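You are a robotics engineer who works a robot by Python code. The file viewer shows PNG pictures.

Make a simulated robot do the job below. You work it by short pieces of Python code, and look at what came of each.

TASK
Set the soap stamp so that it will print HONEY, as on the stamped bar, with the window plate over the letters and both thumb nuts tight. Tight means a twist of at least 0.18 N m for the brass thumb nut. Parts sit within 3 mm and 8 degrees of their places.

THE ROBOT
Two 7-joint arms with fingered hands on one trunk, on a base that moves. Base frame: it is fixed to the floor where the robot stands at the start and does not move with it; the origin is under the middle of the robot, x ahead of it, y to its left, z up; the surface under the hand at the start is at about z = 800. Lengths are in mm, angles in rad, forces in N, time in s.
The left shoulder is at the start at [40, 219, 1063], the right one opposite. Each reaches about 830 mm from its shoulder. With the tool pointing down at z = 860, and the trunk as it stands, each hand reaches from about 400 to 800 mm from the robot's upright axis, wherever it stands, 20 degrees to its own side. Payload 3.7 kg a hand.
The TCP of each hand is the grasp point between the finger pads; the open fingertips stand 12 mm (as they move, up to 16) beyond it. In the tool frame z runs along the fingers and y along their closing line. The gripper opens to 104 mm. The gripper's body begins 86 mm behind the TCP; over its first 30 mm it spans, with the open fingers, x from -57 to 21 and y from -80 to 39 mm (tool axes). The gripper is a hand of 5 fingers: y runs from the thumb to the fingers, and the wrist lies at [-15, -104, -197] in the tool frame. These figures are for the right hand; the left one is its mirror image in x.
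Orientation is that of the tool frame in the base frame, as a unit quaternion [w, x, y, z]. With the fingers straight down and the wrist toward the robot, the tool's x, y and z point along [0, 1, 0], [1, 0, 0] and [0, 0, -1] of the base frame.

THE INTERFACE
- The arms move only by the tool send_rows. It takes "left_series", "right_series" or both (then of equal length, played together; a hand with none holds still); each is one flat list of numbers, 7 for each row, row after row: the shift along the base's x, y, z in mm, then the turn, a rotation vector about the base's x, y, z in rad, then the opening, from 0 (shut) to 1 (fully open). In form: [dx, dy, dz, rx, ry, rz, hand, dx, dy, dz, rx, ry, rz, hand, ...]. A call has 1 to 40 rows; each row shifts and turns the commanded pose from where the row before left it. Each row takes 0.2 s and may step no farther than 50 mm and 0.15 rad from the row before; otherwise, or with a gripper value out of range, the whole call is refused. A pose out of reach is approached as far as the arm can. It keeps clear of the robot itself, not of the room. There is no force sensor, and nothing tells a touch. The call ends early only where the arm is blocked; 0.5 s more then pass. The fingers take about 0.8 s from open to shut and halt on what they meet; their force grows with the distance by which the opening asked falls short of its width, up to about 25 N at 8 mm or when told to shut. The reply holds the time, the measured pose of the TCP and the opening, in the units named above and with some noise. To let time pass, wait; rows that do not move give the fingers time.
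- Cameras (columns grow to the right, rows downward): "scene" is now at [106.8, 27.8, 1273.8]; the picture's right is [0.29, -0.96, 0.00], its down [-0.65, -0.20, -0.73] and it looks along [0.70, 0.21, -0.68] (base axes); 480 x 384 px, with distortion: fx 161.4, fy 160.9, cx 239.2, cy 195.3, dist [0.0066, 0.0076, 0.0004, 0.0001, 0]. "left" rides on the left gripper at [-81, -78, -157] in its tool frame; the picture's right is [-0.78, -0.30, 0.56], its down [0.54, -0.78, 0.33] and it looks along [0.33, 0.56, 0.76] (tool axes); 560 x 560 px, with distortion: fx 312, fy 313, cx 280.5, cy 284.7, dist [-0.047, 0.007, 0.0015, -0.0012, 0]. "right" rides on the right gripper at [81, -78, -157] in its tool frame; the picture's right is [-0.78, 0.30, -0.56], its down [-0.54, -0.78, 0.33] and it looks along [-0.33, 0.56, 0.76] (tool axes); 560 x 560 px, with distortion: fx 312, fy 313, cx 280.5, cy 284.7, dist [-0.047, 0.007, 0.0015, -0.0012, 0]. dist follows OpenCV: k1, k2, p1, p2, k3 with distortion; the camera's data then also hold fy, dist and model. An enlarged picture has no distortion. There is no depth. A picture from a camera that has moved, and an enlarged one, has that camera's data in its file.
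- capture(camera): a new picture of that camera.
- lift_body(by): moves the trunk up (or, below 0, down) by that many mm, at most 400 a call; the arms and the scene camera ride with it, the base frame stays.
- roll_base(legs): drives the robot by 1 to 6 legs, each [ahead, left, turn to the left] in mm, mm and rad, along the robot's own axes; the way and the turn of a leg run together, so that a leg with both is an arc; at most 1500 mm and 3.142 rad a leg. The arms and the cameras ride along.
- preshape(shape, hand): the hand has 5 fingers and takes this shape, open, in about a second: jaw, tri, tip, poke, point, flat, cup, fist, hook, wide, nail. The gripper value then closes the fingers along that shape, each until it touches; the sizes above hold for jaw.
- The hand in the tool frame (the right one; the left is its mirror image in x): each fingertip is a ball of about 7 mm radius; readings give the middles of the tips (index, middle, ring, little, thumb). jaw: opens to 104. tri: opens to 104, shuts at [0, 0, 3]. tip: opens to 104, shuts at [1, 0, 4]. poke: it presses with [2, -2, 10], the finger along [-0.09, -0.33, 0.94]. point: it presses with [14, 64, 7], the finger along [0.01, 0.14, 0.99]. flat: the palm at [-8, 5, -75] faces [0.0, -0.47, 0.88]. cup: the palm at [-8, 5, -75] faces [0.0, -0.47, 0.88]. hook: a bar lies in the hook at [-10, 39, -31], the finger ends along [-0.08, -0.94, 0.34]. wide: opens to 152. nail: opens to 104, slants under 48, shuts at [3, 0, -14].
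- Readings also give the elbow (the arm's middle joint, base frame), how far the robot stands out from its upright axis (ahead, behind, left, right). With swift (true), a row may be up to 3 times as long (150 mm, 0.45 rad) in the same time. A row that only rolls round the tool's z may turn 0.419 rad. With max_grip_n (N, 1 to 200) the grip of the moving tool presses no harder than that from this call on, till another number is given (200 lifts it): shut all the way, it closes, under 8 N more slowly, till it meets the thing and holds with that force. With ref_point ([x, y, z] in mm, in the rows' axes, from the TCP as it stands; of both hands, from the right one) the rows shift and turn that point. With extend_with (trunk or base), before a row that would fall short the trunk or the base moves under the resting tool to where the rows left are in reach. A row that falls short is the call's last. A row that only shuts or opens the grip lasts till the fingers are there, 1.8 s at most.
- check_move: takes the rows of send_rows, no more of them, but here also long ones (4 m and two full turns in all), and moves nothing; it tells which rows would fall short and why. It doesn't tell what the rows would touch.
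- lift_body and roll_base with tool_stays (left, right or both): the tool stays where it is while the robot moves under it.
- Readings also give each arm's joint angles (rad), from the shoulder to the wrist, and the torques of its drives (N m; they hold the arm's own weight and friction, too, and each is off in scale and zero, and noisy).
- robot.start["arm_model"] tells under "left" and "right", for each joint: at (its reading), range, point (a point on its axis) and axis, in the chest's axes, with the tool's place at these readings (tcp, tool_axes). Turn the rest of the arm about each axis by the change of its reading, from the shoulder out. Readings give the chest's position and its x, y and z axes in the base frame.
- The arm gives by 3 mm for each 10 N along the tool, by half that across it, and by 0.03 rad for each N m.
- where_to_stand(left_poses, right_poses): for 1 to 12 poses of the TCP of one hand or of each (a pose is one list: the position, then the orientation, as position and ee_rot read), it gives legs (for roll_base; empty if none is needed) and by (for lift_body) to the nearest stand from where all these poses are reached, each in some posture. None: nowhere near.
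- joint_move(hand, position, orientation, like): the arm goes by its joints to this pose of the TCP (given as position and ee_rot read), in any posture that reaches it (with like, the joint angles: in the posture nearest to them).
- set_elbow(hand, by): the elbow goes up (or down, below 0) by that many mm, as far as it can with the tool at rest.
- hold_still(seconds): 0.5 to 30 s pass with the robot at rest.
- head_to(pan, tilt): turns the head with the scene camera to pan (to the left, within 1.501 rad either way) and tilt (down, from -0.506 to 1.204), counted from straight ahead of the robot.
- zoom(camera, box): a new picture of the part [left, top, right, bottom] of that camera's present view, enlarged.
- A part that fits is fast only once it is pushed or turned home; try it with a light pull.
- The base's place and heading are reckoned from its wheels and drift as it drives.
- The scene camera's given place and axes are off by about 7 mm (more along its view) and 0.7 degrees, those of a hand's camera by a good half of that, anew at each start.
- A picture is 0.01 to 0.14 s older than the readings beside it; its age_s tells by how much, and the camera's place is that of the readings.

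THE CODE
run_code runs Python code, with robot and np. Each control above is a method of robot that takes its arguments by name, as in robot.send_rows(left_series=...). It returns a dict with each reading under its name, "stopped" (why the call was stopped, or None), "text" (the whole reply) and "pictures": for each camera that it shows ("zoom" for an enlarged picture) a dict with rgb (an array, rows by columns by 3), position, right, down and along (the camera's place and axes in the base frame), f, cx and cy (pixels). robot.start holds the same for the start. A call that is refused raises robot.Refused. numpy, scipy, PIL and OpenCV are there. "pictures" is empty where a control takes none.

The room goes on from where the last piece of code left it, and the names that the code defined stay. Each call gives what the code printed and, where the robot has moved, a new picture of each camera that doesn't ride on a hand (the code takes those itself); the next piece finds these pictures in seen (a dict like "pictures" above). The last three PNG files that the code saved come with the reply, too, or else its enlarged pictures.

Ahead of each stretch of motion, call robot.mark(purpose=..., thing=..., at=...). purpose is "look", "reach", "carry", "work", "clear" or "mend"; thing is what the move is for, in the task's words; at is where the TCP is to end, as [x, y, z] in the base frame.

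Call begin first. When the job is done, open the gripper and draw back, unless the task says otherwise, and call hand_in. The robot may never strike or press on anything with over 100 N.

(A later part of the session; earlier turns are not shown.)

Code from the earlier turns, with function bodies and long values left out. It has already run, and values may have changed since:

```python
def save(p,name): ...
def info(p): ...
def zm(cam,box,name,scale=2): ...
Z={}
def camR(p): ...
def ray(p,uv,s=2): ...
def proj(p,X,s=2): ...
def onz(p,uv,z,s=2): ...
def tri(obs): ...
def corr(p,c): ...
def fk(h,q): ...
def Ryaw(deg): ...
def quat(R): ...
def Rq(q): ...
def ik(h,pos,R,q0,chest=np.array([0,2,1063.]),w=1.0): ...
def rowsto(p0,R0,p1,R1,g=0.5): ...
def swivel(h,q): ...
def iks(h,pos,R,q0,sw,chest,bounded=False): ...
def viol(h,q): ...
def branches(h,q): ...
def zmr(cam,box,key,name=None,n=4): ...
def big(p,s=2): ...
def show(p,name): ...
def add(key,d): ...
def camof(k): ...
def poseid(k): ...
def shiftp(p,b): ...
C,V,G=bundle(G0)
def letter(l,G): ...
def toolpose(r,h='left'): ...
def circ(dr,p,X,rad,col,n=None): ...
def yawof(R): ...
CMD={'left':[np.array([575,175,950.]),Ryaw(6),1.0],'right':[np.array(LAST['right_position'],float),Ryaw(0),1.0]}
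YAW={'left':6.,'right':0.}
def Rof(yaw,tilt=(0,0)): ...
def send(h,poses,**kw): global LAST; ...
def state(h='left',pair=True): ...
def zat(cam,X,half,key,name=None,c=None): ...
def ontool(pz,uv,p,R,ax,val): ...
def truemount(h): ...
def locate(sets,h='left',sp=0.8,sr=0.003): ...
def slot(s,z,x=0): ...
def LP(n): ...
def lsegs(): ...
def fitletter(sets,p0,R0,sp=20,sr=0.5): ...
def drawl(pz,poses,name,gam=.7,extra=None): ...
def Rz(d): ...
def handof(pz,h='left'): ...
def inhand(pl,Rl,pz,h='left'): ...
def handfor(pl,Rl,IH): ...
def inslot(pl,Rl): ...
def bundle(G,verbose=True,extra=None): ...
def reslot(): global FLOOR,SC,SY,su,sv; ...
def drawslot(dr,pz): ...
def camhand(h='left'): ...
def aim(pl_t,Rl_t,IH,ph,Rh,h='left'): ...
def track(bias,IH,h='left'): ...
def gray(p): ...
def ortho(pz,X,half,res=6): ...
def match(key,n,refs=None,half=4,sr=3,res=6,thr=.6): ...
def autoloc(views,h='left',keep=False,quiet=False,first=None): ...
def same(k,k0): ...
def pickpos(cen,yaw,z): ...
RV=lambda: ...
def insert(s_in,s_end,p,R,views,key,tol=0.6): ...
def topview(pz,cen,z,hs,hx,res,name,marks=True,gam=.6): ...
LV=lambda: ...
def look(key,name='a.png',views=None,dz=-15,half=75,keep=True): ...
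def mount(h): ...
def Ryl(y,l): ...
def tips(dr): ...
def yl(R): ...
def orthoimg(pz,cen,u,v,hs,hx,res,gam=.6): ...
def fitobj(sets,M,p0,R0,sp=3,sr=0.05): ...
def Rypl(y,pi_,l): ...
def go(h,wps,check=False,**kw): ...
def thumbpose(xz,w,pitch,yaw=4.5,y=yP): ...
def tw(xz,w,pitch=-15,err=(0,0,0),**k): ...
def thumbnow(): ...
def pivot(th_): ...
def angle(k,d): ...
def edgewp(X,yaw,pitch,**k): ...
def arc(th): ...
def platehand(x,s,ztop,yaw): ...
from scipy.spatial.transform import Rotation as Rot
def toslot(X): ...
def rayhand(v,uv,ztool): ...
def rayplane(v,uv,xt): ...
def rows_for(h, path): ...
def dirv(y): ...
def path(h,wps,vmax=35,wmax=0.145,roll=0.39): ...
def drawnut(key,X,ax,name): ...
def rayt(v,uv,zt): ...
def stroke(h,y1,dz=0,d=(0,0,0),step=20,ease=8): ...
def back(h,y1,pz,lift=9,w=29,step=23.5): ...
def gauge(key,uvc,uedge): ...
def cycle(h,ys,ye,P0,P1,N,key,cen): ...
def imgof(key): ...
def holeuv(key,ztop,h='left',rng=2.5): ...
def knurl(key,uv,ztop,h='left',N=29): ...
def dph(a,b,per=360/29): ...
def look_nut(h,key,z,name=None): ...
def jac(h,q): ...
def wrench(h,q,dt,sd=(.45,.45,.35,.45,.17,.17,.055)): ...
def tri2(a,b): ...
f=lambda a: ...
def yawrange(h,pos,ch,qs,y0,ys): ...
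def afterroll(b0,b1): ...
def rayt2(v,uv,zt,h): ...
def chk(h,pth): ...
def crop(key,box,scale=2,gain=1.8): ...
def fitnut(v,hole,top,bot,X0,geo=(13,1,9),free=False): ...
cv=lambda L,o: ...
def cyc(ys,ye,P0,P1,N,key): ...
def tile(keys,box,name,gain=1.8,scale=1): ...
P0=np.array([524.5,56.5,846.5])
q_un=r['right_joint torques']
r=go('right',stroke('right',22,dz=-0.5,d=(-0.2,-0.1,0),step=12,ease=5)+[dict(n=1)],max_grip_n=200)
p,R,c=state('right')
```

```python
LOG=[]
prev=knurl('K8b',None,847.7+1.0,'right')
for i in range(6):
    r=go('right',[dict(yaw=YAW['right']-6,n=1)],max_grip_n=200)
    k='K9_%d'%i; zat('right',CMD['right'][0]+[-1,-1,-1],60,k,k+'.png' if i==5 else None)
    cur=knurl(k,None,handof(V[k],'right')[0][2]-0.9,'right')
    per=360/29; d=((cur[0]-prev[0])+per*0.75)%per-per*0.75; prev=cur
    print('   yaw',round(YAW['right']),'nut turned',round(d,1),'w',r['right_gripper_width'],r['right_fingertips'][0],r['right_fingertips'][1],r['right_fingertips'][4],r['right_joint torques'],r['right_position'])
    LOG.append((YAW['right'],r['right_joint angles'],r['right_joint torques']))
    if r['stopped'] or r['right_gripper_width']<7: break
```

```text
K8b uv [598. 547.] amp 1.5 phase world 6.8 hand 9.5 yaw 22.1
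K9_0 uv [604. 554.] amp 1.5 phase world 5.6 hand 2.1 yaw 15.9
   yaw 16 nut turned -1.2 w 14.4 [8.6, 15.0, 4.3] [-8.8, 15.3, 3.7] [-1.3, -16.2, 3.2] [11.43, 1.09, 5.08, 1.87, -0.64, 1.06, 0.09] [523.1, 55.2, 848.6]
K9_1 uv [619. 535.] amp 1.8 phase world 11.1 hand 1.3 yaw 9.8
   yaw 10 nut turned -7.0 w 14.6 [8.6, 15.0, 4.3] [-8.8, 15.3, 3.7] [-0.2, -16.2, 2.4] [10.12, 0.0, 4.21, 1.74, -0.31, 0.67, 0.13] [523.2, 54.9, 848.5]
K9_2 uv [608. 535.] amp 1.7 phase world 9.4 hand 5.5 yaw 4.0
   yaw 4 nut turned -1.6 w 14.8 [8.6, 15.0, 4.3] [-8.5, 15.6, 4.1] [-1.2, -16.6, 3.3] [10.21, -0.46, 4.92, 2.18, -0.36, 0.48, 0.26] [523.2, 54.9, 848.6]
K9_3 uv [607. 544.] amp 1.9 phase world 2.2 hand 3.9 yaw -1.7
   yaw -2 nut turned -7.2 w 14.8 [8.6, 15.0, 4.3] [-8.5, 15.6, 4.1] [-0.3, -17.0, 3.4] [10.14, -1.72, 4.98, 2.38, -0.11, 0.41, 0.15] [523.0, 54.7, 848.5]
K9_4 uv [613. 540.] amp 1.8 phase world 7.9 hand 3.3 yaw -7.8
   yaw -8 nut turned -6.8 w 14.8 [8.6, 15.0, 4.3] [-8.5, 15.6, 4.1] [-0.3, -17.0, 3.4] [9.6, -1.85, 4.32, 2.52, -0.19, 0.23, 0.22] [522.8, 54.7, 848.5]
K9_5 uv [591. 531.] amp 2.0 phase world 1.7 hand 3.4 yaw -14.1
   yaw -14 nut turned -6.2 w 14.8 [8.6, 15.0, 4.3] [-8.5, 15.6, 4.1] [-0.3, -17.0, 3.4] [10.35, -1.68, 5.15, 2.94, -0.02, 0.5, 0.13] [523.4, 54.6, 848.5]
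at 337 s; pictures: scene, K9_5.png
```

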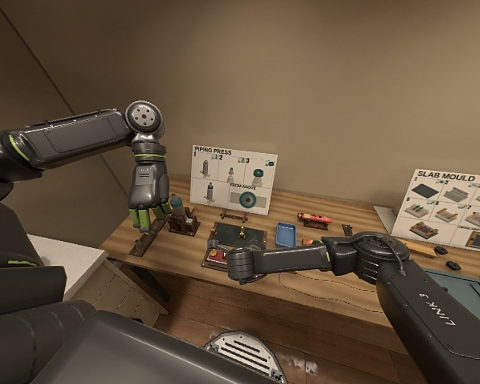

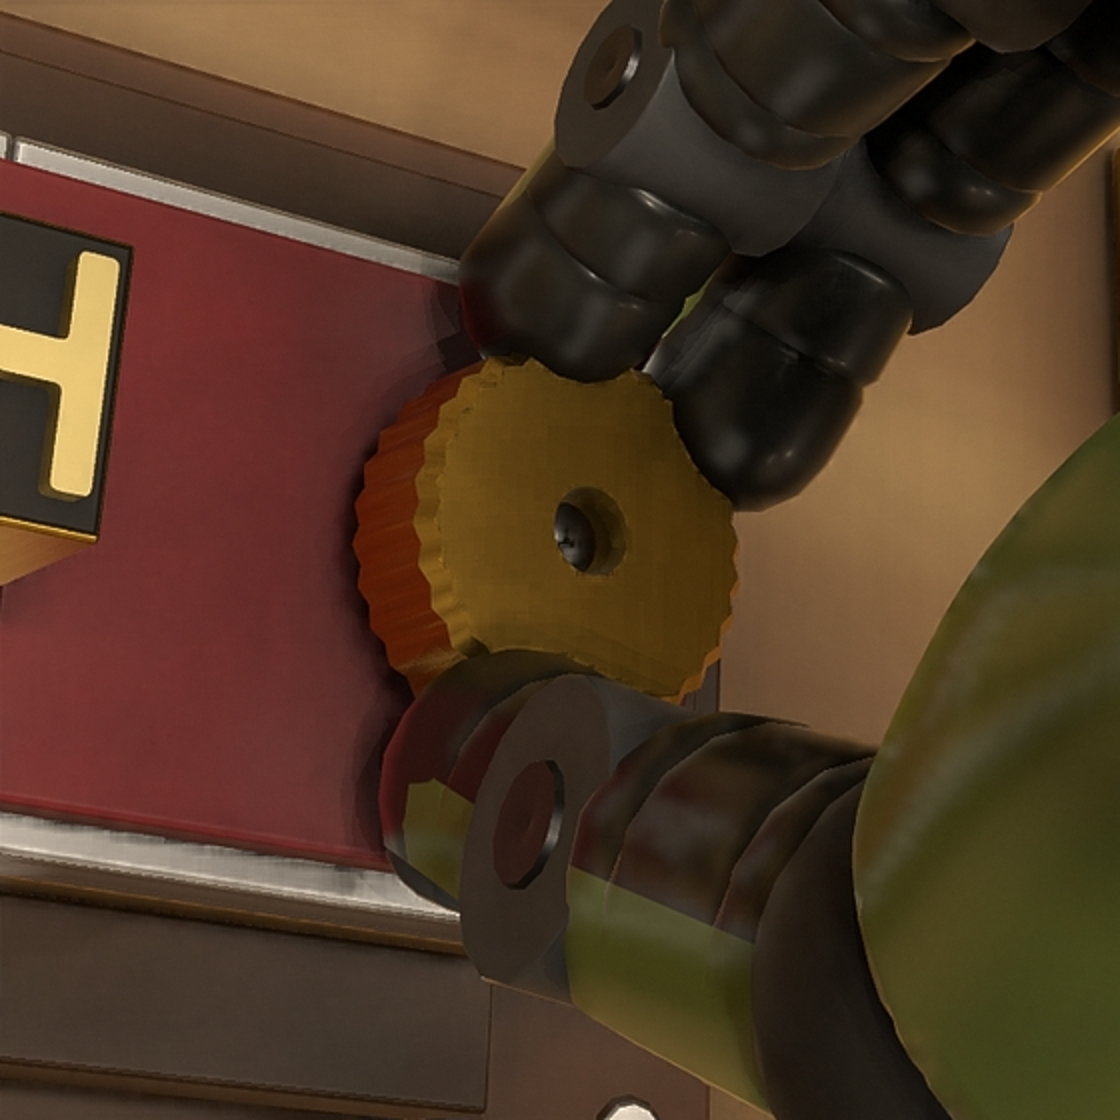

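```python
for i in range(7):
    r=go('right',[dict(yaw=YAW['right']-6,n=1)],max_grip_n=200)
    k='K10_%d'%i; zat('right',CMD['right'][0]+[-1,-1,-1],60,k,None)
    cur=knurl(k,None,handof(V[k],'right')[0][2]-0.9,'right')
    per=360/29; d=((cur[0]-prev[0])+per*0.75)%per-per*0.75; prev=cur
    print('   yaw',round(YAW['right']),'nut turned',round(d,1),'w',r['right_gripper_width'],r['right_fingertips'][0],r['right_fingertips'][1],r['right_fingertips'][4],r['right_joint torques'],r['right_position'])
    LOG.append((YAW['right'],r['right_joint angles'],r['right_joint torques'],d))
    if r['stopped'] or r['right_gripper_width']<7: break
    if i>=2 and all(abs(l[3])<1.8 for l in LOG[-3:]): break
show(Z[k],k+'.png')
```

```text
K10_0 uv [593. 550.] amp 2.2 phase world 9.1 hand 4.0 yaw -19.8
   yaw -20 nut turned -5.0 w 14.8 [8.6, 15.0, 4.3] [-8.5, 15.6, 4.1] [-0.3, -17.0, 3.4] [10.77, -2.34, 5.76, 1.85, -0.42, 0.4, 0.25] [523.5, 54.8, 848.5]
K10_1 uv [598. 541.] amp 2.4 phase world 4.0 hand 5.1 yaw -26.0
   yaw -26 nut turned -5.1 w 14.8 [8.6, 15.0, 4.3] [-8.5, 15.6, 4.1] [-1.6, -17.0, 2.1] [10.04, -1.82, 5.16, 2.99, -0.02, 0.19, 0.13] [523.4, 55.1, 848.4]
K10_2 uv [597. 537.] amp 2.3 phase world 10.0 hand 4.5 yaw -31.7
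   yaw -32 nut turned -6.4 w 14.8 [8.6, 15.0, 4.3] [-8.5, 15.6, 4.1] [-0.1, -17.1, 3.0] [10.23, -3.44, 5.04, 3.02, 0.24, 0.52, 0.17] [523.3, 55.1, 848.4]
K10_3 uv [609. 533.] amp 2.1 phase world 4.9 hand 5.2 yaw -37.5
   yaw -38 nut turned -5.1 w 14.8 [8.6, 15.0, 4.3] [-8.5, 15.6, 4.1] [-1.6, -17.5, 2.8] [9.43, -2.33, 4.98, 2.96, 0.09, 0.44, 0.21] [521.9, 54.6, 849.4]
K10_4 uv [594. 527.] amp 1.7 phase world 1.5 hand 8.1 yaw -43.8
   yaw -44 nut turned -3.4 w 14.8 [6.7, 15.3, 4.0] [-7.3, 15.0, 4.2] [-1.6, -17.5, 2.8] [9.04, -2.07, 4.75, 2.97, 0.16, 0.71, 0.09] [522.1, 54.5, 849.3]
K10_5 uv [591. 534.] amp 1.5 phase world 1.5 hand 1.4 yaw -49.5
   yaw -50 nut turned 0.0 w 13.7 [11.3, 13.2, 4.8] [-7.3, 15.0, 4.2] [-1.6, -16.4, 3.1] [10.01, -2.6, 5.2, 1.96, 0.26, 0.82, 0.06] [521.5, 54.1, 849.3]
K10_6 uv [602. 535.] amp 1.6 phase world 6.1 hand 12.0 yaw -55.6
   yaw -56 nut turned -7.8 w 13.7 [10.9, 13.7, 3.2] [-7.3, 15.0, 4.2] [-1.0, -17.3, 3.0] [11.31, -2.18, 5.65, 1.51, -0.36, 0.93, 0.09] [521.4, 54.1, 849.3]
at 341 s; pictures: scene, K10_6.png
```

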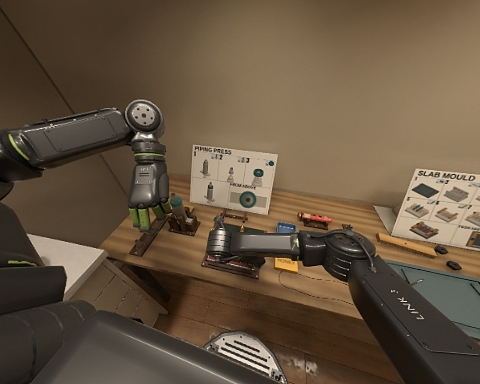

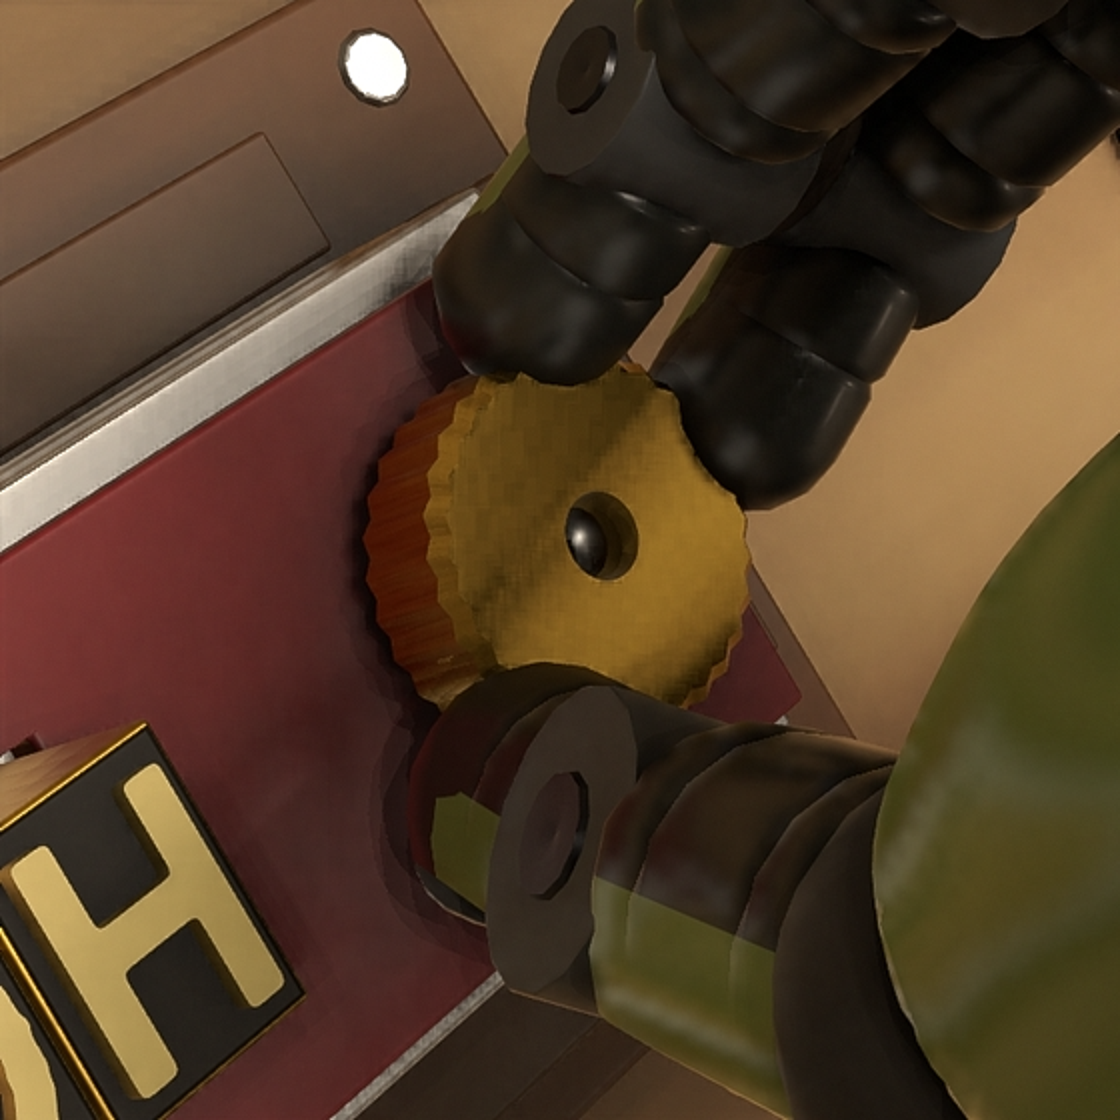

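```python
for l in LOG: print(round(l[0]),l[1],l[2],np.round(jac('right',l[1])[:,5],2))
un=np.array([11.22,-0.52,5.25,2.19,-0.25,0.97,-0.05])
ld=np.mean([l[2] for l in LOG[3:7]],0)
wrench('right',LOG[4][1],ld-un)
print(np.round(jac('right',LOG[4][1]),3))
tile(['K10_3','K10_4','K10_5','K10_6'],(330,330,780,780),'t.png',1.8)
```

```text
16 [1.295, 0.204, -1.901, 1.981, -2.649, 1.396, -1.419] [11.43, 1.09, 5.08, 1.87, -0.64, 1.06, 0.09] [-0.   -0.96 -0.27  0.89 -0.23 -0.6  -0.79]
10 [1.272, 0.176, -1.883, 1.965, -2.641, 1.482, -1.344] [10.12, 0.0, 4.21, 1.74, -0.31, 0.67, 0.13] [-0.   -0.96 -0.29  0.89 -0.2  -0.59 -0.79]
4 [1.253, 0.143, -1.864, 1.943, -2.623, 1.566, -1.274] [10.21, -0.46, 4.92, 2.18, -0.36, 0.48, 0.26] [-0.   -0.95 -0.31  0.9  -0.18 -0.58 -0.79]
-2 [1.234, 0.112, -1.848, 1.916, -2.611, 1.642, -1.206] [10.14, -1.72, 4.98, 2.38, -0.11, 0.41, 0.15] [-0.   -0.94 -0.33  0.9  -0.16 -0.57 -0.79]
-8 [1.211, 0.084, -1.826, 1.887, -2.588, 1.714, -1.136] [9.6, -1.85, 4.32, 2.52, -0.19, 0.23, 0.22] [-0.   -0.94 -0.35  0.9  -0.14 -0.55 -0.8 ]
-14 [1.232, 0.04, -1.838, 1.854, -2.529, 1.765, -1.026] [10.35, -1.68, 5.15, 2.94, -0.02, 0.5, 0.13] [-0.   -0.94 -0.33  0.91 -0.16 -0.52 -0.79]
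-20 [1.264, 0.002, -1.859, 1.817, -2.454, 1.787, -0.92] [10.77, -2.34, 5.76, 1.85, -0.42, 0.4, 0.25] [-0.   -0.95 -0.3   0.91 -0.19 -0.48 -0.8 ]
-26 [1.248, -0.028, -1.836, 1.773, -2.421, 1.848, -0.85] [10.04, -1.82, 5.16, 2.99, -0.02, 0.19, 0.13] [-0.   -0.95 -0.32  0.92 -0.17 -0.45 -0.79]
-32 [1.182, -0.04, -1.773, 1.731, -2.449, 1.93, -0.826] [10.23, -3.44, 5.04, 3.02, 0.24, 0.52, 0.17] [-0.   -0.93 -0.38  0.91 -0.11 -0.45 -0.79]
-38 [1.162, -0.061, -1.747, 1.688, -2.424, 1.976, -0.761] [9.43, -2.33, 4.98, 2.96, 0.09, 0.44, 0.21] [-0.   -0.92 -0.4   0.91 -0.09 -0.42 -0.8 ]
-44 [1.141, -0.087, -1.721, 1.635, -2.403, 2.023, -0.693] [9.04, -2.07, 4.75, 2.97, 0.16, 0.71, 0.09] [-0.   -0.91 -0.41  0.9  -0.07 -0.39 -0.8 ]
-50 [1.187, -0.115, -1.751, 1.593, -2.293, 2.014, -0.579] [10.01, -2.6, 5.2, 1.96, 0.26, 0.82, 0.06] [-0.   -0.93 -0.37  0.92 -0.11 -0.33 -0.8 ]
-56 [1.206, -0.141, -1.761, 1.538, -2.217, 2.016, -0.49] [11.31, -2.18, 5.65, 1.51, -0.36, 0.93, 0.09] [-0.   -0.93 -0.35  0.93 -0.14 -0.28 -0.8 ]
F [-0.6  3.  -2.3] Tz -0.19 sd [0.85 0.64 1.17 0.07] res [-0.  -0.7 -0.6  0.1 -0.5  0.4  0.1]
[[ 0.37 -0.    0.33  0.   -1.   -0.  ]
 [ 0.26 -0.44 -0.1  -0.35  0.   -0.94]
 [ 0.13  0.23  0.28  0.93 -0.08 -0.35]
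 [-0.32  0.12  0.09  0.36  0.25  0.9 ]
 [-0.19 -0.08 -0.1  -0.3   0.94 -0.14]
 [ 0.07 -0.21  0.03 -0.77 -0.33 -0.55]
 [ 0.02  0.04  0.01  0.6  -0.08 -0.8 ]]
at 341 s; pictures: t.png
```

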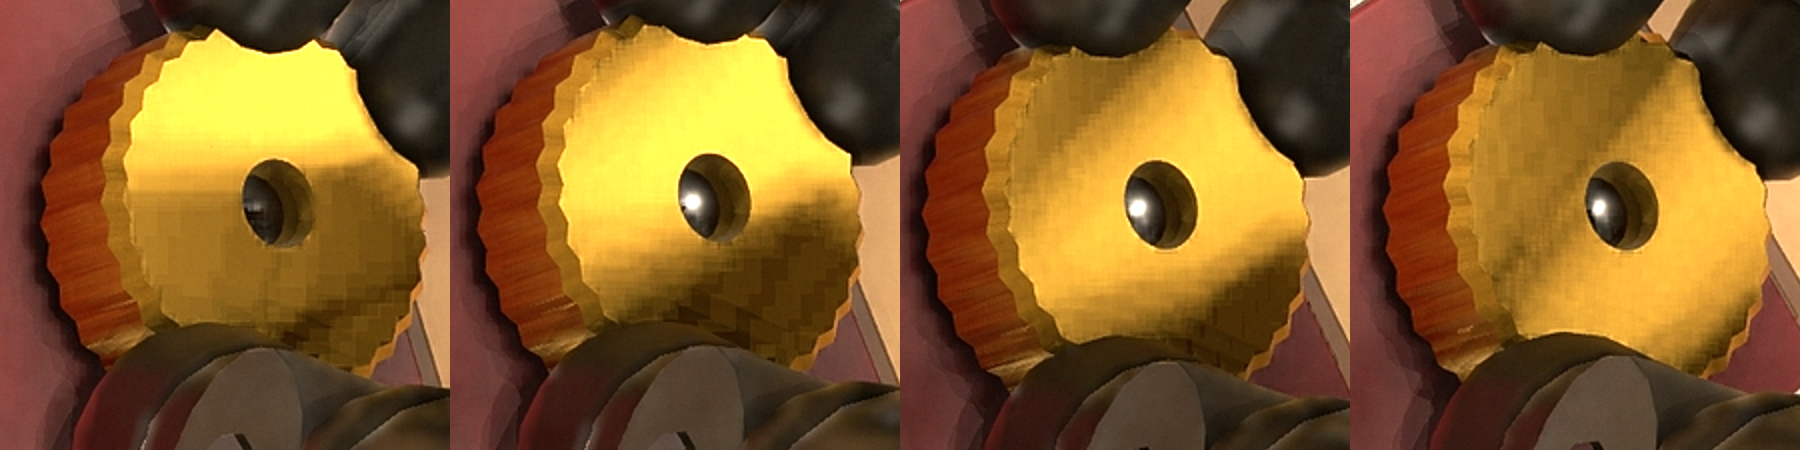

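```python
def tight(n,tag,step=6):
    global prev
    for i in range(n):
        r=go('right',[dict(yaw=YAW['right']-step,n=1)],max_grip_n=200)
        k=tag+'_%d'%i; zat('right',CMD['right'][0]+[-1,-1,-1],60,k,None)
        cur=knurl(k,None,handof(V[k],'right')[0][2]-0.9,'right',N=30)
        per=12.; d=((cur[0]-prev[0])+per*0.75)%per-per*0.75; prev=cur
        print('   yaw',round(YAW['right']),'nut turned',round(d,1),'w',r['right_gripper_width'],r['right_fingertips'][0],r['right_fingertips'][1],r['right_fingertips'][4],r['right_joint torques'],r['right_position'])
        LOG.append((YAW['right'],r['right_joint angles'],r['right_joint torques'],d))
        if r['stopped'] or r['right_gripper_width']<7: break
    return k
for k in ['K7b','K8o','K8a','K8b']+['K9_%d'%i for i in range(6)]+['K10_%d'%i for i in range(7)]:
    prev=knurl(k,None,handof(V[k],'right')[0][2]-0.9,'right',N=30)
k=tight(5,'K11'); show(Z[k],k+'.png')
```

```text
K7b uv [558. 530.] amp 1.0 phase world 7.2 hand 7.5 yaw -120.2
K8o uv [591. 581.] amp 1.4 phase world 8.7 hand 8.8 yaw 71.9
K8a uv [575. 568.] amp 1.6 phase world 8.7 hand 8.9 yaw 71.8
K8b uv [598. 547.] amp 1.6 phase world 11.1 hand 1.0 yaw 22.1
K9_0 uv [604. 554.] amp 1.5 phase world 9.7 hand 5.8 yaw 15.9
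K9_1 uv [619. 535.] amp 1.8 phase world 2.8 hand 5.0 yaw 9.8
K9_2 uv [608. 535.] amp 1.8 phase world 1.0 hand 9.0 yaw 4.0
K9_3 uv [607. 544.] amp 1.9 phase world 5.9 hand 7.5 yaw -1.7
K9_4 uv [613. 540.] amp 1.7 phase world 11.0 hand 6.9 yaw -7.8
K9_5 uv [591. 531.] amp 2.0 phase world 4.8 hand 6.9 yaw -14.1
K10_0 uv [593. 550.] amp 2.2 phase world 11.8 hand 7.5 yaw -19.8
K10_1 uv [598. 541.] amp 2.4 phase world 6.6 hand 8.6 yaw -26.0
K10_2 uv [597. 537.] amp 2.3 phase world 0.2 hand 7.9 yaw -31.7
K10_3 uv [609. 533.] amp 2.1 phase world 7.1 hand 8.6 yaw -37.5
K10_4 uv [594. 527.] amp 1.7 phase world 3.6 hand 11.4 yaw -43.8
K10_5 uv [591. 534.] amp 1.6 phase world 3.4 hand 4.9 yaw -49.5
K10_6 uv [602. 535.] amp 1.6 phase world 7.6 hand 3.1 yaw -55.6
K11_0 uv [593. 532.] amp 1.6 phase world 4.1 hand 5.9 yaw -61.8
   yaw -62 nut turned -3.5 w 14.4 [9.4, 15.3, 4.0] [-10.0, 13.3, 1.8] [5.0, -16.9, 3.3] [11.38, -1.73, 5.53, 1.53, -0.43, 0.53, 0.26] [522.9, 54.0, 847.7]
K11_1 uv [598. 537.] amp 1.4 phase world 11.8 hand 7.3 yaw -67.6
   yaw -68 nut turned -4.3 w 14.1 [9.4, 15.3, 4.0] [-10.0, 13.3, 1.8] [2.7, -17.3, 2.8] [11.16, -1.91, 4.52, 1.06, -0.42, 0.65, 0.28] [522.3, 53.8, 848.2]
K11_2 uv [581. 530.] amp 1.4 phase world 6.8 hand 8.5 yaw -73.7
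   yaw -74 nut turned -5.0 w 13.4 [9.3, 14.3, 3.9] [-10.0, 13.3, 1.8] [1.0, -17.4, 2.8] [10.85, -1.73, 4.65, 2.03, 0.21, 0.86, 0.14] [522.5, 53.9, 848.4]
K11_3 uv [579. 536.] amp 1.0 phase world 7.1 hand 2.7 yaw -79.6
   yaw -80 nut turned 0.3 w 13.8 [9.3, 14.3, 3.9] [-10.2, 13.6, 4.1] [-0.3, -17.7, 3.2] [10.56, -2.12, 4.63, 1.62, 0.56, 1.36, 0.1] [524.6, 55.8, 847.7]
K11_4 uv [591. 541.] amp 1.2 phase world 3.9 hand 5.5 yaw -85.6
   yaw -86 nut turned -3.2 w 13.8 [8.4, 13.8, 3.5] [-10.2, 13.6, 4.1] [-1.7, -16.8, 3.4] [10.83, -2.22, 4.54, 1.87, 0.62, 1.5, 0.18] [524.8, 55.6, 847.8]
at 345 s; pictures: scene, K11_4.png
```

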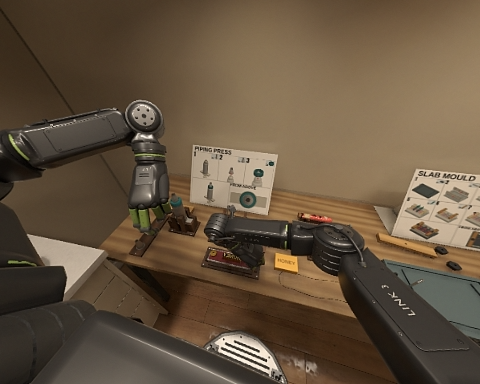

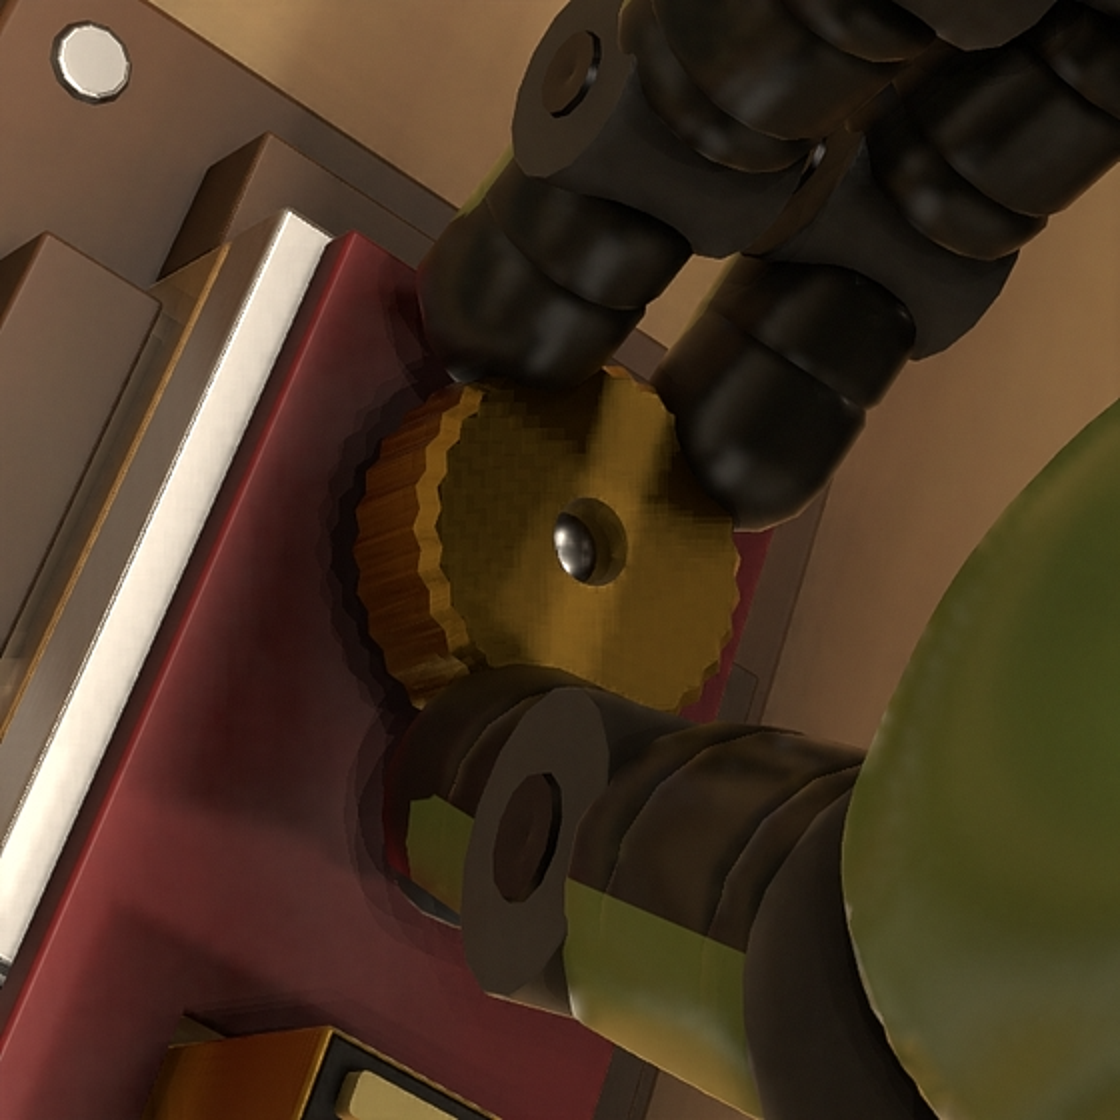

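```python
k=tight(6,'K12'); show(Z[k],k+'.png')
for l in LOG[-11:]: print(round(l[0]),l[1],l[2])
un=np.mean([[12.12,-3.09,4.38,1.87,0.56,1.51,0.02],[10.36,-1.77,3.88,1.87,0.53,1.05,0.03],[10.37,-3.98,4.48,2.02,0.8,0.79,-0.05],[11.64,-1.82,3.61,1.94,0.45,1.12,-0.01],[11.54,-2.1,4.05,1.48,0.13,1.09,0.06],[10.79,-2.67,4.75,2.09,0.58,0.32,-0.04]],0); print(un)
for l in LOG[-3:]: wrench('right',l[1],np.array(l[2])-un)
wrench('right',LOG[-1][1],np.array([13.14,-0.35,4.09,1.49,-0.39,1.14,0.18])-un)
```

```text
K12_0 uv [585. 532.] amp 1.5 phase world 11.2 hand 7.0 yaw -91.8
   yaw -92 nut turned -4.7 w 13.8 [8.4, 13.8, 3.5] [-10.2, 13.6, 4.1] [-1.7, -16.8, 3.4] [9.45, -2.49, 4.62, 2.48, 1.06, 0.88, 0.07] [525.0, 55.5, 847.5]
K12_1 uv [593. 559.] amp 1.4 phase world 7.1 hand 8.6 yaw -97.6
   yaw -98 nut turned -4.1 w 13.8 [8.4, 13.8, 3.5] [-10.2, 13.6, 4.1] [-3.9, -16.7, 3.4] [9.06, -3.38, 4.36, 1.66, 1.12, 0.99, 0.15] [525.0, 55.3, 847.5]
K12_2 uv [600. 538.] amp 1.7 phase world 7.0 hand 2.9 yaw -103.9
   yaw -104 nut turned -0.1 w 13.1 [8.4, 13.7, 4.0] [-10.5, 12.4, 3.8] [-2.9, -16.7, 2.8] [11.51, -1.94, 4.12, 0.91, 0.06, 0.94, 0.2] [521.5, 54.0, 847.1]
K12_3 uv [594. 556.] amp 1.4 phase world 7.1 hand 9.0 yaw -109.9
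   yaw -110 nut turned 0.1 w 13.2 [8.4, 13.7, 4.0] [-10.5, 11.7, 2.5] [-3.3, -16.7, 2.2] [12.52, -0.62, 4.54, 1.23, -0.18, 1.2, 0.32] [521.4, 54.5, 847.1]
K12_4 uv [588. 545.] amp 1.4 phase world 6.5 hand 2.2 yaw -115.7
   yaw -116 nut turned -0.6 w 12.1 [14.1, 11.6, 2.8] [-8.6, 10.8, 2.7] [-2.4, -16.0, 1.9] [13.94, 0.59, 3.8, 0.13, -1.13, 1.22, 0.38] [520.7, 57.5, 847.0]
K12_5 uv [687. 554.] amp 0.1 phase world 11.1 hand 0.9 yaw -121.8
   yaw -122 nut turned -7.4 w 11.1 [11.8, 15.4, 4.2] [-8.6, 3.5, -0.1] [0.7, -16.0, 2.7] [16.93, 4.16, 2.7, -1.42, -2.99, 2.0, 0.62] [516.5, 60.0, 847.6]
-62 [1.218, -0.168, -1.772, 1.482, -2.145, 2.016, -0.396] [11.38, -1.73, 5.53, 1.53, -0.43, 0.53, 0.26]
-68 [1.234, -0.188, -1.78, 1.428, -2.075, 2.011, -0.319] [11.16, -1.91, 4.52, 1.06, -0.42, 0.65, 0.28]
-74 [1.241, -0.202, -1.775, 1.379, -2.012, 2.014, -0.241] [10.85, -1.73, 4.65, 2.03, 0.21, 0.86, 0.14]
-80 [1.25, -0.218, -1.773, 1.33, -1.951, 2.016, -0.168] [10.56, -2.12, 4.63, 1.62, 0.56, 1.36, 0.1]
-86 [1.253, -0.232, -1.773, 1.278, -1.897, 2.012, -0.096] [10.83, -2.22, 4.54, 1.87, 0.62, 1.5, 0.18]
-92 [1.237, -0.239, -1.745, 1.229, -1.871, 2.026, -0.028] [9.45, -2.49, 4.62, 2.48, 1.06, 0.88, 0.07]
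-98 [1.25, -0.246, -1.745, 1.183, -1.803, 2.016, 0.038] [9.06, -3.38, 4.36, 1.66, 1.12, 0.99, 0.15]
-104 [1.234, -0.253, -1.721, 1.138, -1.773, 2.028, 0.112] [11.51, -1.94, 4.12, 0.91, 0.06, 0.94, 0.2]
-110 [1.246, -0.253, -1.719, 1.11, -1.712, 2.012, 0.194] [12.52, -0.62, 4.54, 1.23, -0.18, 1.2, 0.32]
-116 [1.232, -0.257, -1.693, 1.063, -1.682, 2.014, 0.253] [13.94, 0.59, 3.8, 0.13, -1.13, 1.22, 0.38]
-122 [1.22, -0.253, -1.662, 1.037, -1.649, 2.012, 0.33] [16.93, 4.16, 2.7, -1.42, -2.99, 2.0, 0.62]
[11.14 -2.57  4.19  1.88  0.51  0.98  0.  ]
F [ 3.2 -1.1  1.1] Tz -0.23 sd [0.63 0.62 0.93 0.07] res [-0.3  1.1  1.   0.7 -0.  -0.1 -0.1]
F [ 7.4 -2.3  0.3] Tz -0.12 sd [0.64 0.62 0.92 0.07] res [ 0.   0.3  0.2  0.2  0.1 -0.1 -0. ]
F [14.8 -7.1  1.1] Tz 0.00 sd [0.64 0.62 0.92 0.07] res [ 0.1 -0.2 -0.4  0.8 -0.2 -0.   0.2]
F [ 4.3 -1.5  0.9] Tz -0.02 sd [0.64 0.62 0.92 0.07] res [ 0.3  1.2  0.2  1.3  0.4 -0.4 -0.1]
at 349 s; pictures: scene, K12_5.png
```

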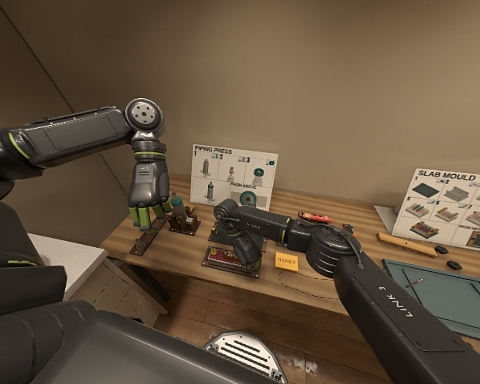

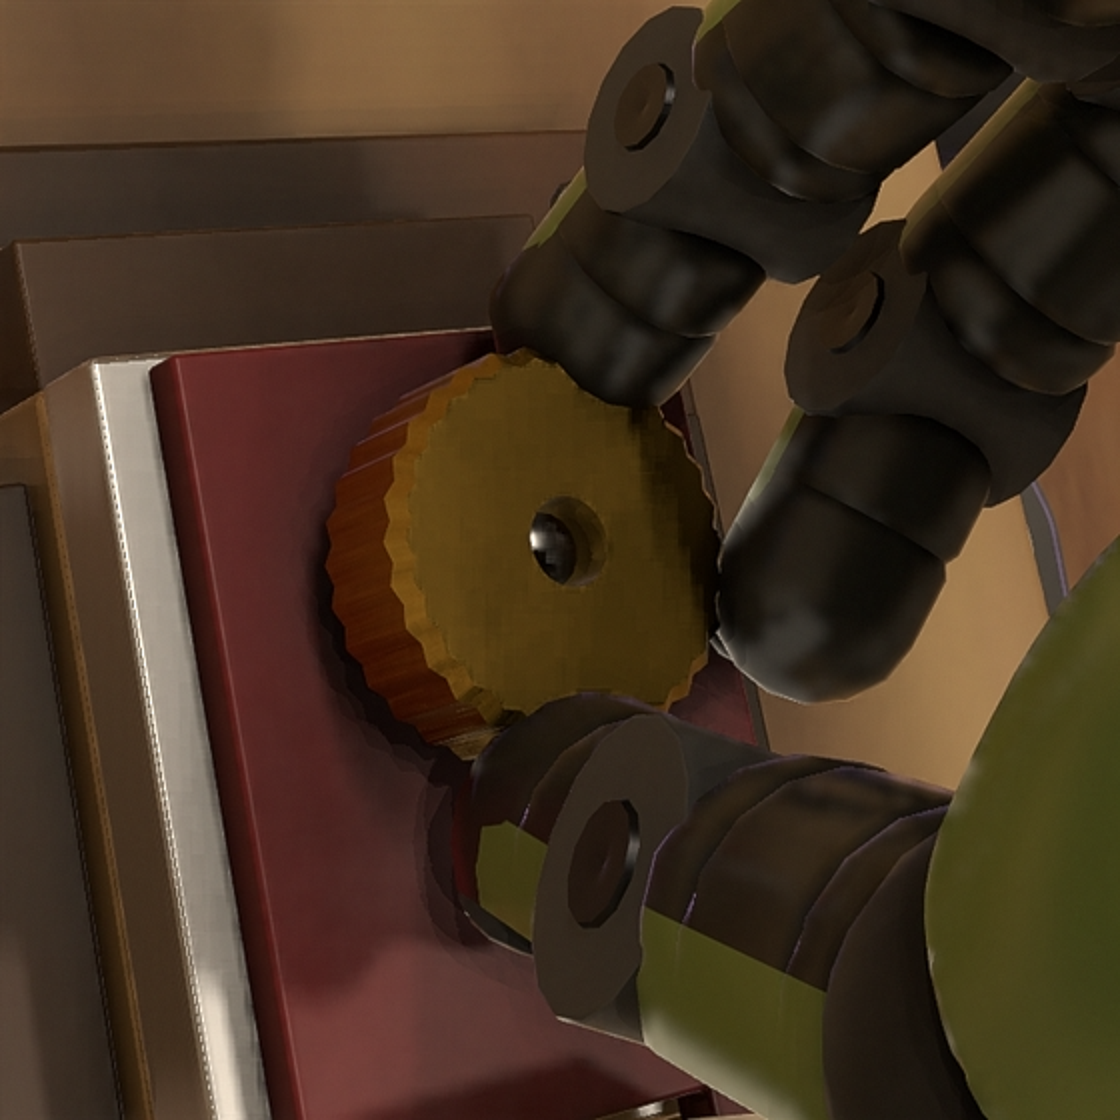

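```python
robot.mark(purpose='clear',thing='second brass thumb nut',at=[524,56,848])
r=go('right',[dict(g=36/104,n=1)])
print(r['right_gripper_width'],r['right_fingertips'],r['right_joint torques'],r['right_joint angles'],r['right_position'])
UN=(r['right_joint angles'],r['right_joint torques'])
p,R,c=state('right'); zat('right',p+[0,0,-3],60,'K13','K13.png',c=c)
zat('right',[522,85,836],170,'K13w','K13w.png',c=c)
knurl('K12_5',(568,540),handof(V['K12_5'],'right')[0][2]-0.9,'right',N=30)
knurl('K13',None,handof(V['K13'],'right')[0][2]-0.9,'right',N=30)
```

```text
36.0 [[7.7, 24.9, 4.4], [-8.6, 24.7, 4.2], [-25.7, -5.7, -57.3], [-36.0, -8.1, -62.4], [-0.4, -26.4, 3.4]] [13.16, -2.34, 4.9, 1.61, 0.12, 0.88, -0.05] [1.223, -0.246, -1.665, 1.033, -1.66, 2.012, 0.328] [522.0, 54.5, 846.2]
right t 350.9 cmd [524.3  56.4 846. ] -122.0 | cam-derived [521.96  53.55 846.9 ] -122.09 tilt [-0.23 -0.14] | read [522.0, 54.5, 846.2] w 36.0 tips [7.7, 24.9, 4.4] [-0.4, -26.4, 3.4]
K12_5 uv [568 540] amp 0.9 phase world 7.7 hand 9.5 yaw -121.8
K13 uv [578. 567.] amp 1.0 phase world 8.3 hand 10.4 yaw -122.1
at 351 s; pictures: scene, K13.png, K13w.png
```

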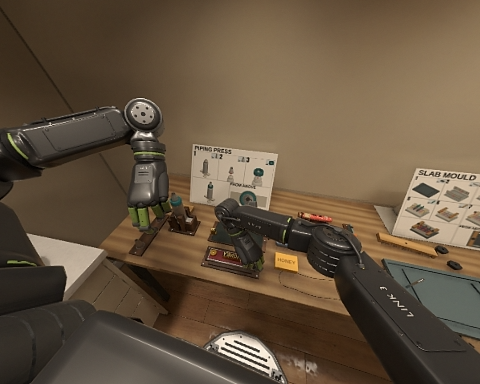

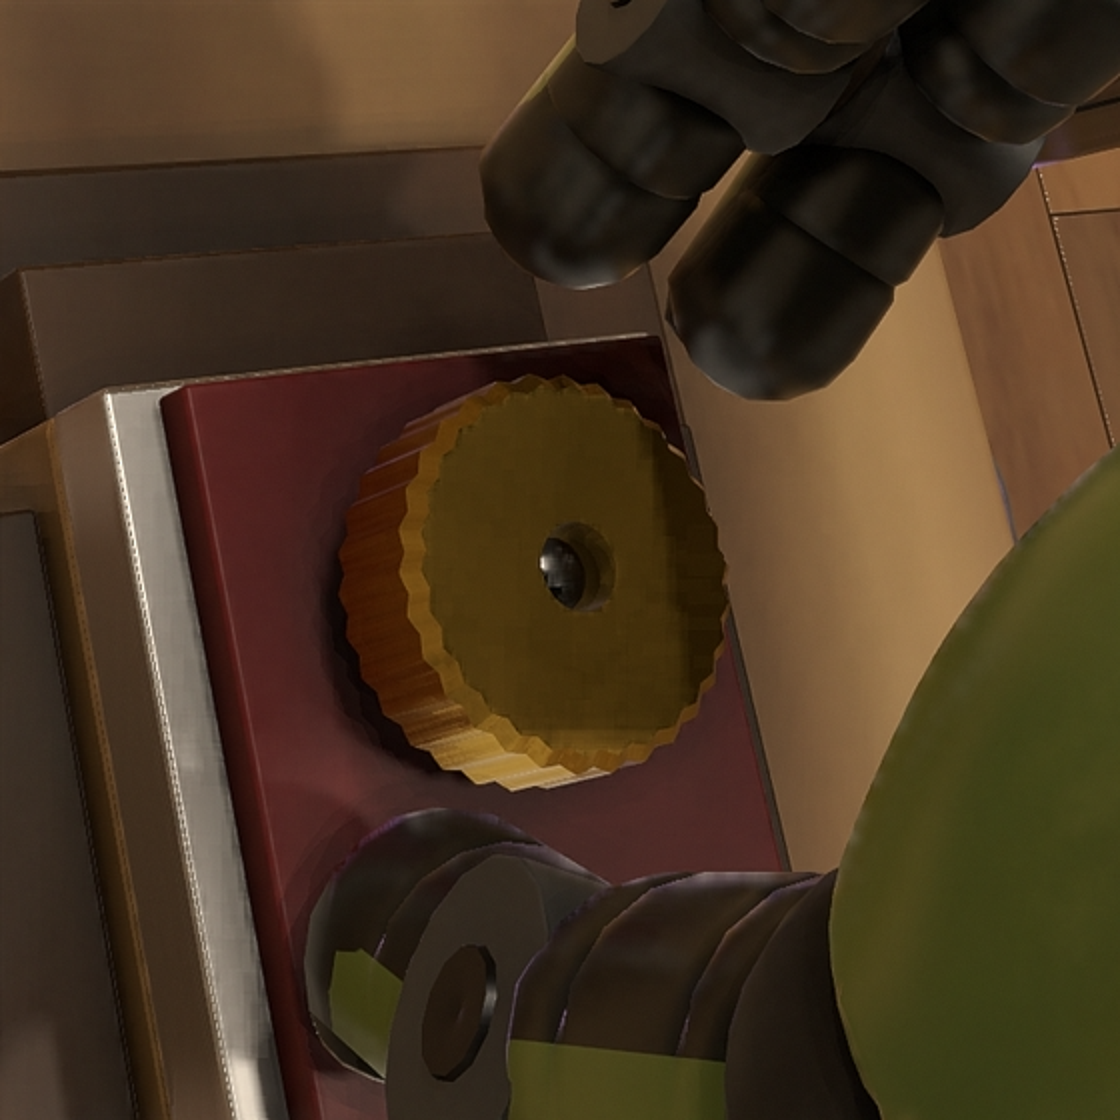

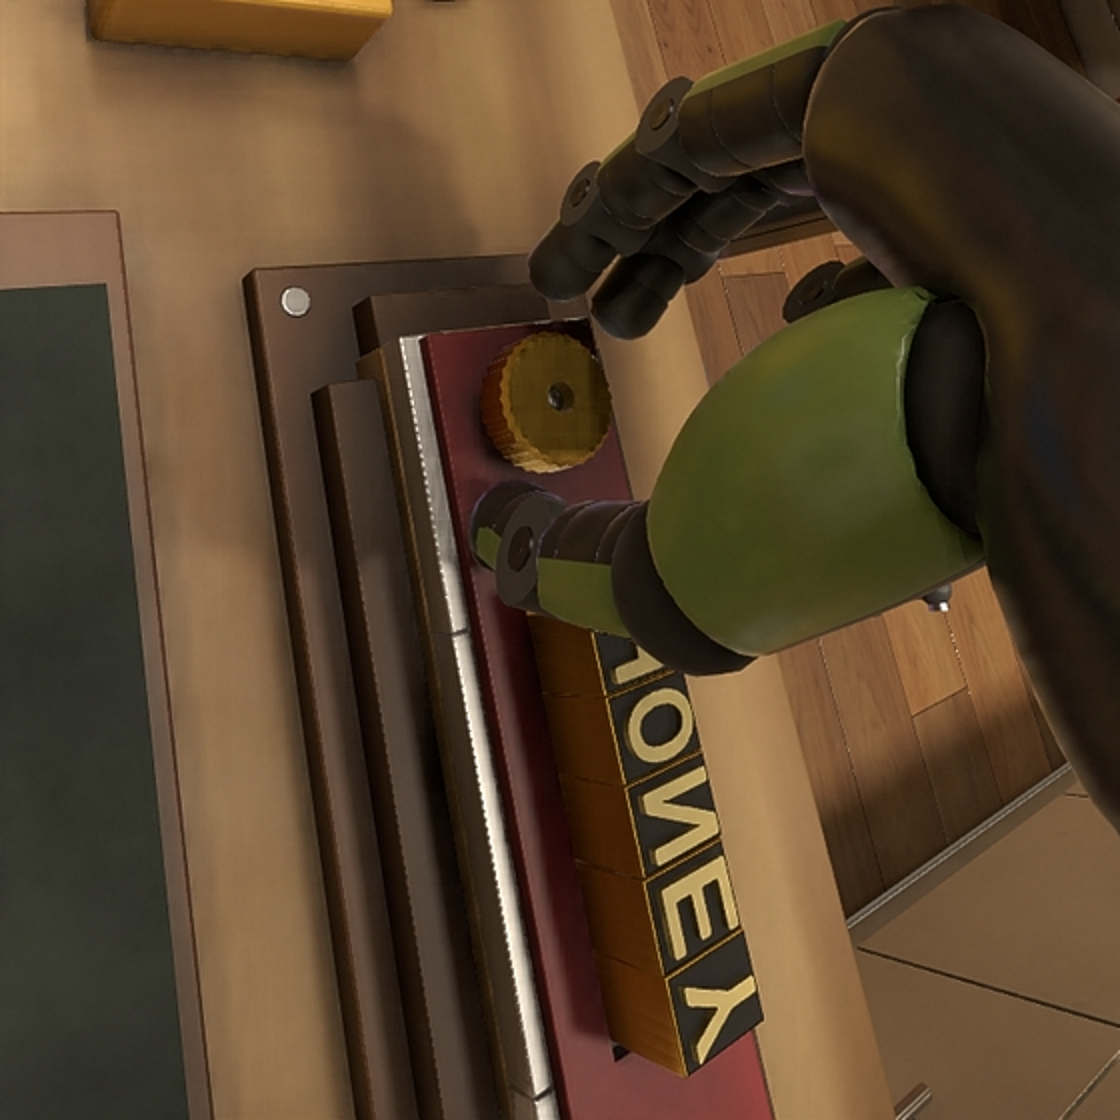

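```python
def gravreg(h,q):
    m=robot.start['arm_model'][h]; Rm=np.eye(3); t=np.zeros(3); ax=[];pt=[];Rs=[]
    for i in range(7):
        a=Rm@np.array(m['axis'][i]); p_=Rm@np.array(m['point'][i])+t; ax.append(a/np.linalg.norm(a)); pt.append(p_/1000)
        Ri=Rot.from_rotvec(ax[-1]*(q[i]-m['at'][i])).as_matrix(); Rm=Ri@Rm; t=Ri@(t-p_)+p_; Rs.append(Rm)
    tcp=(Rm@np.array(m['tcp'])+t)/1000; nxt=pt[1:]+[tcp]; up=np.array([0,0,9.81])
    Y=np.zeros((7,7+21))
    for k in range(7):
        c=(pt[k]+nxt[k])/2
        for j in range(k+1):
            Y[j,k]=ax[j]@np.cross(c-pt[j],up)
            for e in range(3): Y[j,7+3*k+e]=ax[j]@np.cross(Rs[k][:,e],up)
    return Y
U=[([1.297,0.66,-1.368,1.372,-2.423,1.408,-1.772],[15.56,1.27,6.62,1.05,-0.8,-0.04,0.01],1),
   ([1.98,0.007,-2.55,1.78,-2.468,-0.15,-2.054],[13.3,1.0,4.0,-0.5,-0.06,-0.2,0.05],1),
   ([1.3,0.047,-1.881,1.885,-2.489,1.698,-1.028],[11.22,-0.52,5.25,2.19,-0.25,0.97,-0.05],1),
   ([1.233,-0.255,-1.68,1.036,-1.655,2.008,0.308],list(un),2),(UN[0],UN[1],1)]
LD=[([1.316,0.234,-1.918,1.993,-2.649,1.3,-1.501],[12.13,1.16,4.9,0.93,-0.57,1.16,0.09])]+[(l[1],l[2]) for l in LOG[:-2]]
sd=np.array([.6,.55,.45,.45,.18,.25,.055]); nL=len(LD); npar=28+7+4*nL
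A=[];b=[]
for q,tq,w in U:
    M=np.zeros((7,npar)); M[:,:28]=gravreg('right',q); M[:,28:35]=np.eye(7); A.append(M/sd[:,None]*w); b.append(np.array(tq)/sd*w)
for i,(q,tq) in enumerate(LD):
    M=np.zeros((7,npar)); M[:,:28]=gravreg('right',q); M[:,28:35]=np.eye(7); M[:,35+4*i:39+4*i]=jac('right',q)[:,[0,1,2,5]]; A.append(M/sd[:,None]); b.append(np.array(tq)/sd)
pr=np.r_[[.8]*7,[.02]*21,[.7,.7,.5,.5,.2,.2,.08],np.tile([2.5,2.5,2.5,1],nL)]; mu=np.r_[[.6]*7,np.zeros(npar-7)]
A.append(np.diag(1/pr)); b.append(mu/pr)
A=np.vstack(A); b=np.concatenate(b); Cv=np.linalg.inv(A.T@A); x=Cv@A.T@b
print('rms',np.sqrt(np.mean((A@x-b)**2)),x[:7])
Wr=x[35:].reshape(-1,4); yaws=[22]+[round(l[0]) for l in LOG[:-2]]
for y,w in zip(yaws,Wr): print(y,np.round(w,2))
idx=[38+4*i for i,y in enumerate(yaws) if -111<y<-60]; e=np.zeros(npar); e[idx]=1/len(idx); print('mean Tz last part',e@x,'sd',np.sqrt(e@Cv@e))
```

```text
rms 0.5484110704723162 [0.6  0.68 1.11 1.15 0.53 0.41 0.92]
22 [ 1.83 -2.67 -0.18 -0.26]
16 [ 0.87 -2.45  0.58 -0.23]
10 [ 0.21 -0.95 -2.28 -0.23]
4 [-0.29  0.02 -1.14 -0.34]
-2 [-1.3   0.33 -0.84 -0.21]
-8 [-0.97  1.14 -2.21 -0.26]
-14 [-1.92  0.12  0.35 -0.2 ]
-20 [-0.2   1.84  0.15 -0.25]
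-26 [-1.63  1.3  -0.64 -0.17]
-32 [-2.71  1.21  0.52 -0.26]
-38 [-1.53  1.08 -1.03 -0.3 ]
-44 [-1.51  0.01 -1.25 -0.19]
-50 [-1.31  0.13 -0.29 -0.15]
-56 [ 1.16  0.44  0.86 -0.05]
-62 [ 1.93  1.41 -0.37 -0.22]
-68 [ 2.2   0.84 -1.56 -0.25]
-74 [-0.26 -0.12 -0.59 -0.19]
-80 [-1.6  -1.2   0.35 -0.2 ]
-86 [-1.85 -1.31  1.03 -0.28]
-92 [-3.31 -0.17 -1.24 -0.25]
-98 [-3.54  0.04 -1.61 -0.36]
-104 [ 1.24 -0.51 -1.06 -0.2 ]
-110 [ 2.27 -1.41  0.45 -0.26]
mean Tz last part -0.2445103126755936 sd 0.0355485213350357
at 351 s; pictures: none, as the robot has not moved
```

```python
for i in range(3):
    r=robot.capture(camera='right'); print([k for k in r.keys()], r['text'][:300])
r=robot.check_move(right_series=[0,0,1,0,0,0,0.35]); print(r.keys(), r['text'][:300])
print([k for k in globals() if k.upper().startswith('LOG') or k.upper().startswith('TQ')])
```

```text
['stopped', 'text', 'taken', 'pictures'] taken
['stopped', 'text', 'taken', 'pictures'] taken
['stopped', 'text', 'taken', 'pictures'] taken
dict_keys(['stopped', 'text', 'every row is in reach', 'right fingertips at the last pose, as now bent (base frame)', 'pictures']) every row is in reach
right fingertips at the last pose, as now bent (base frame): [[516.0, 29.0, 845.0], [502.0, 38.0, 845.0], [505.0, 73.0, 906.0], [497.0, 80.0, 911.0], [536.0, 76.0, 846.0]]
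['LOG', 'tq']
at 351 s; pictures: scene
```

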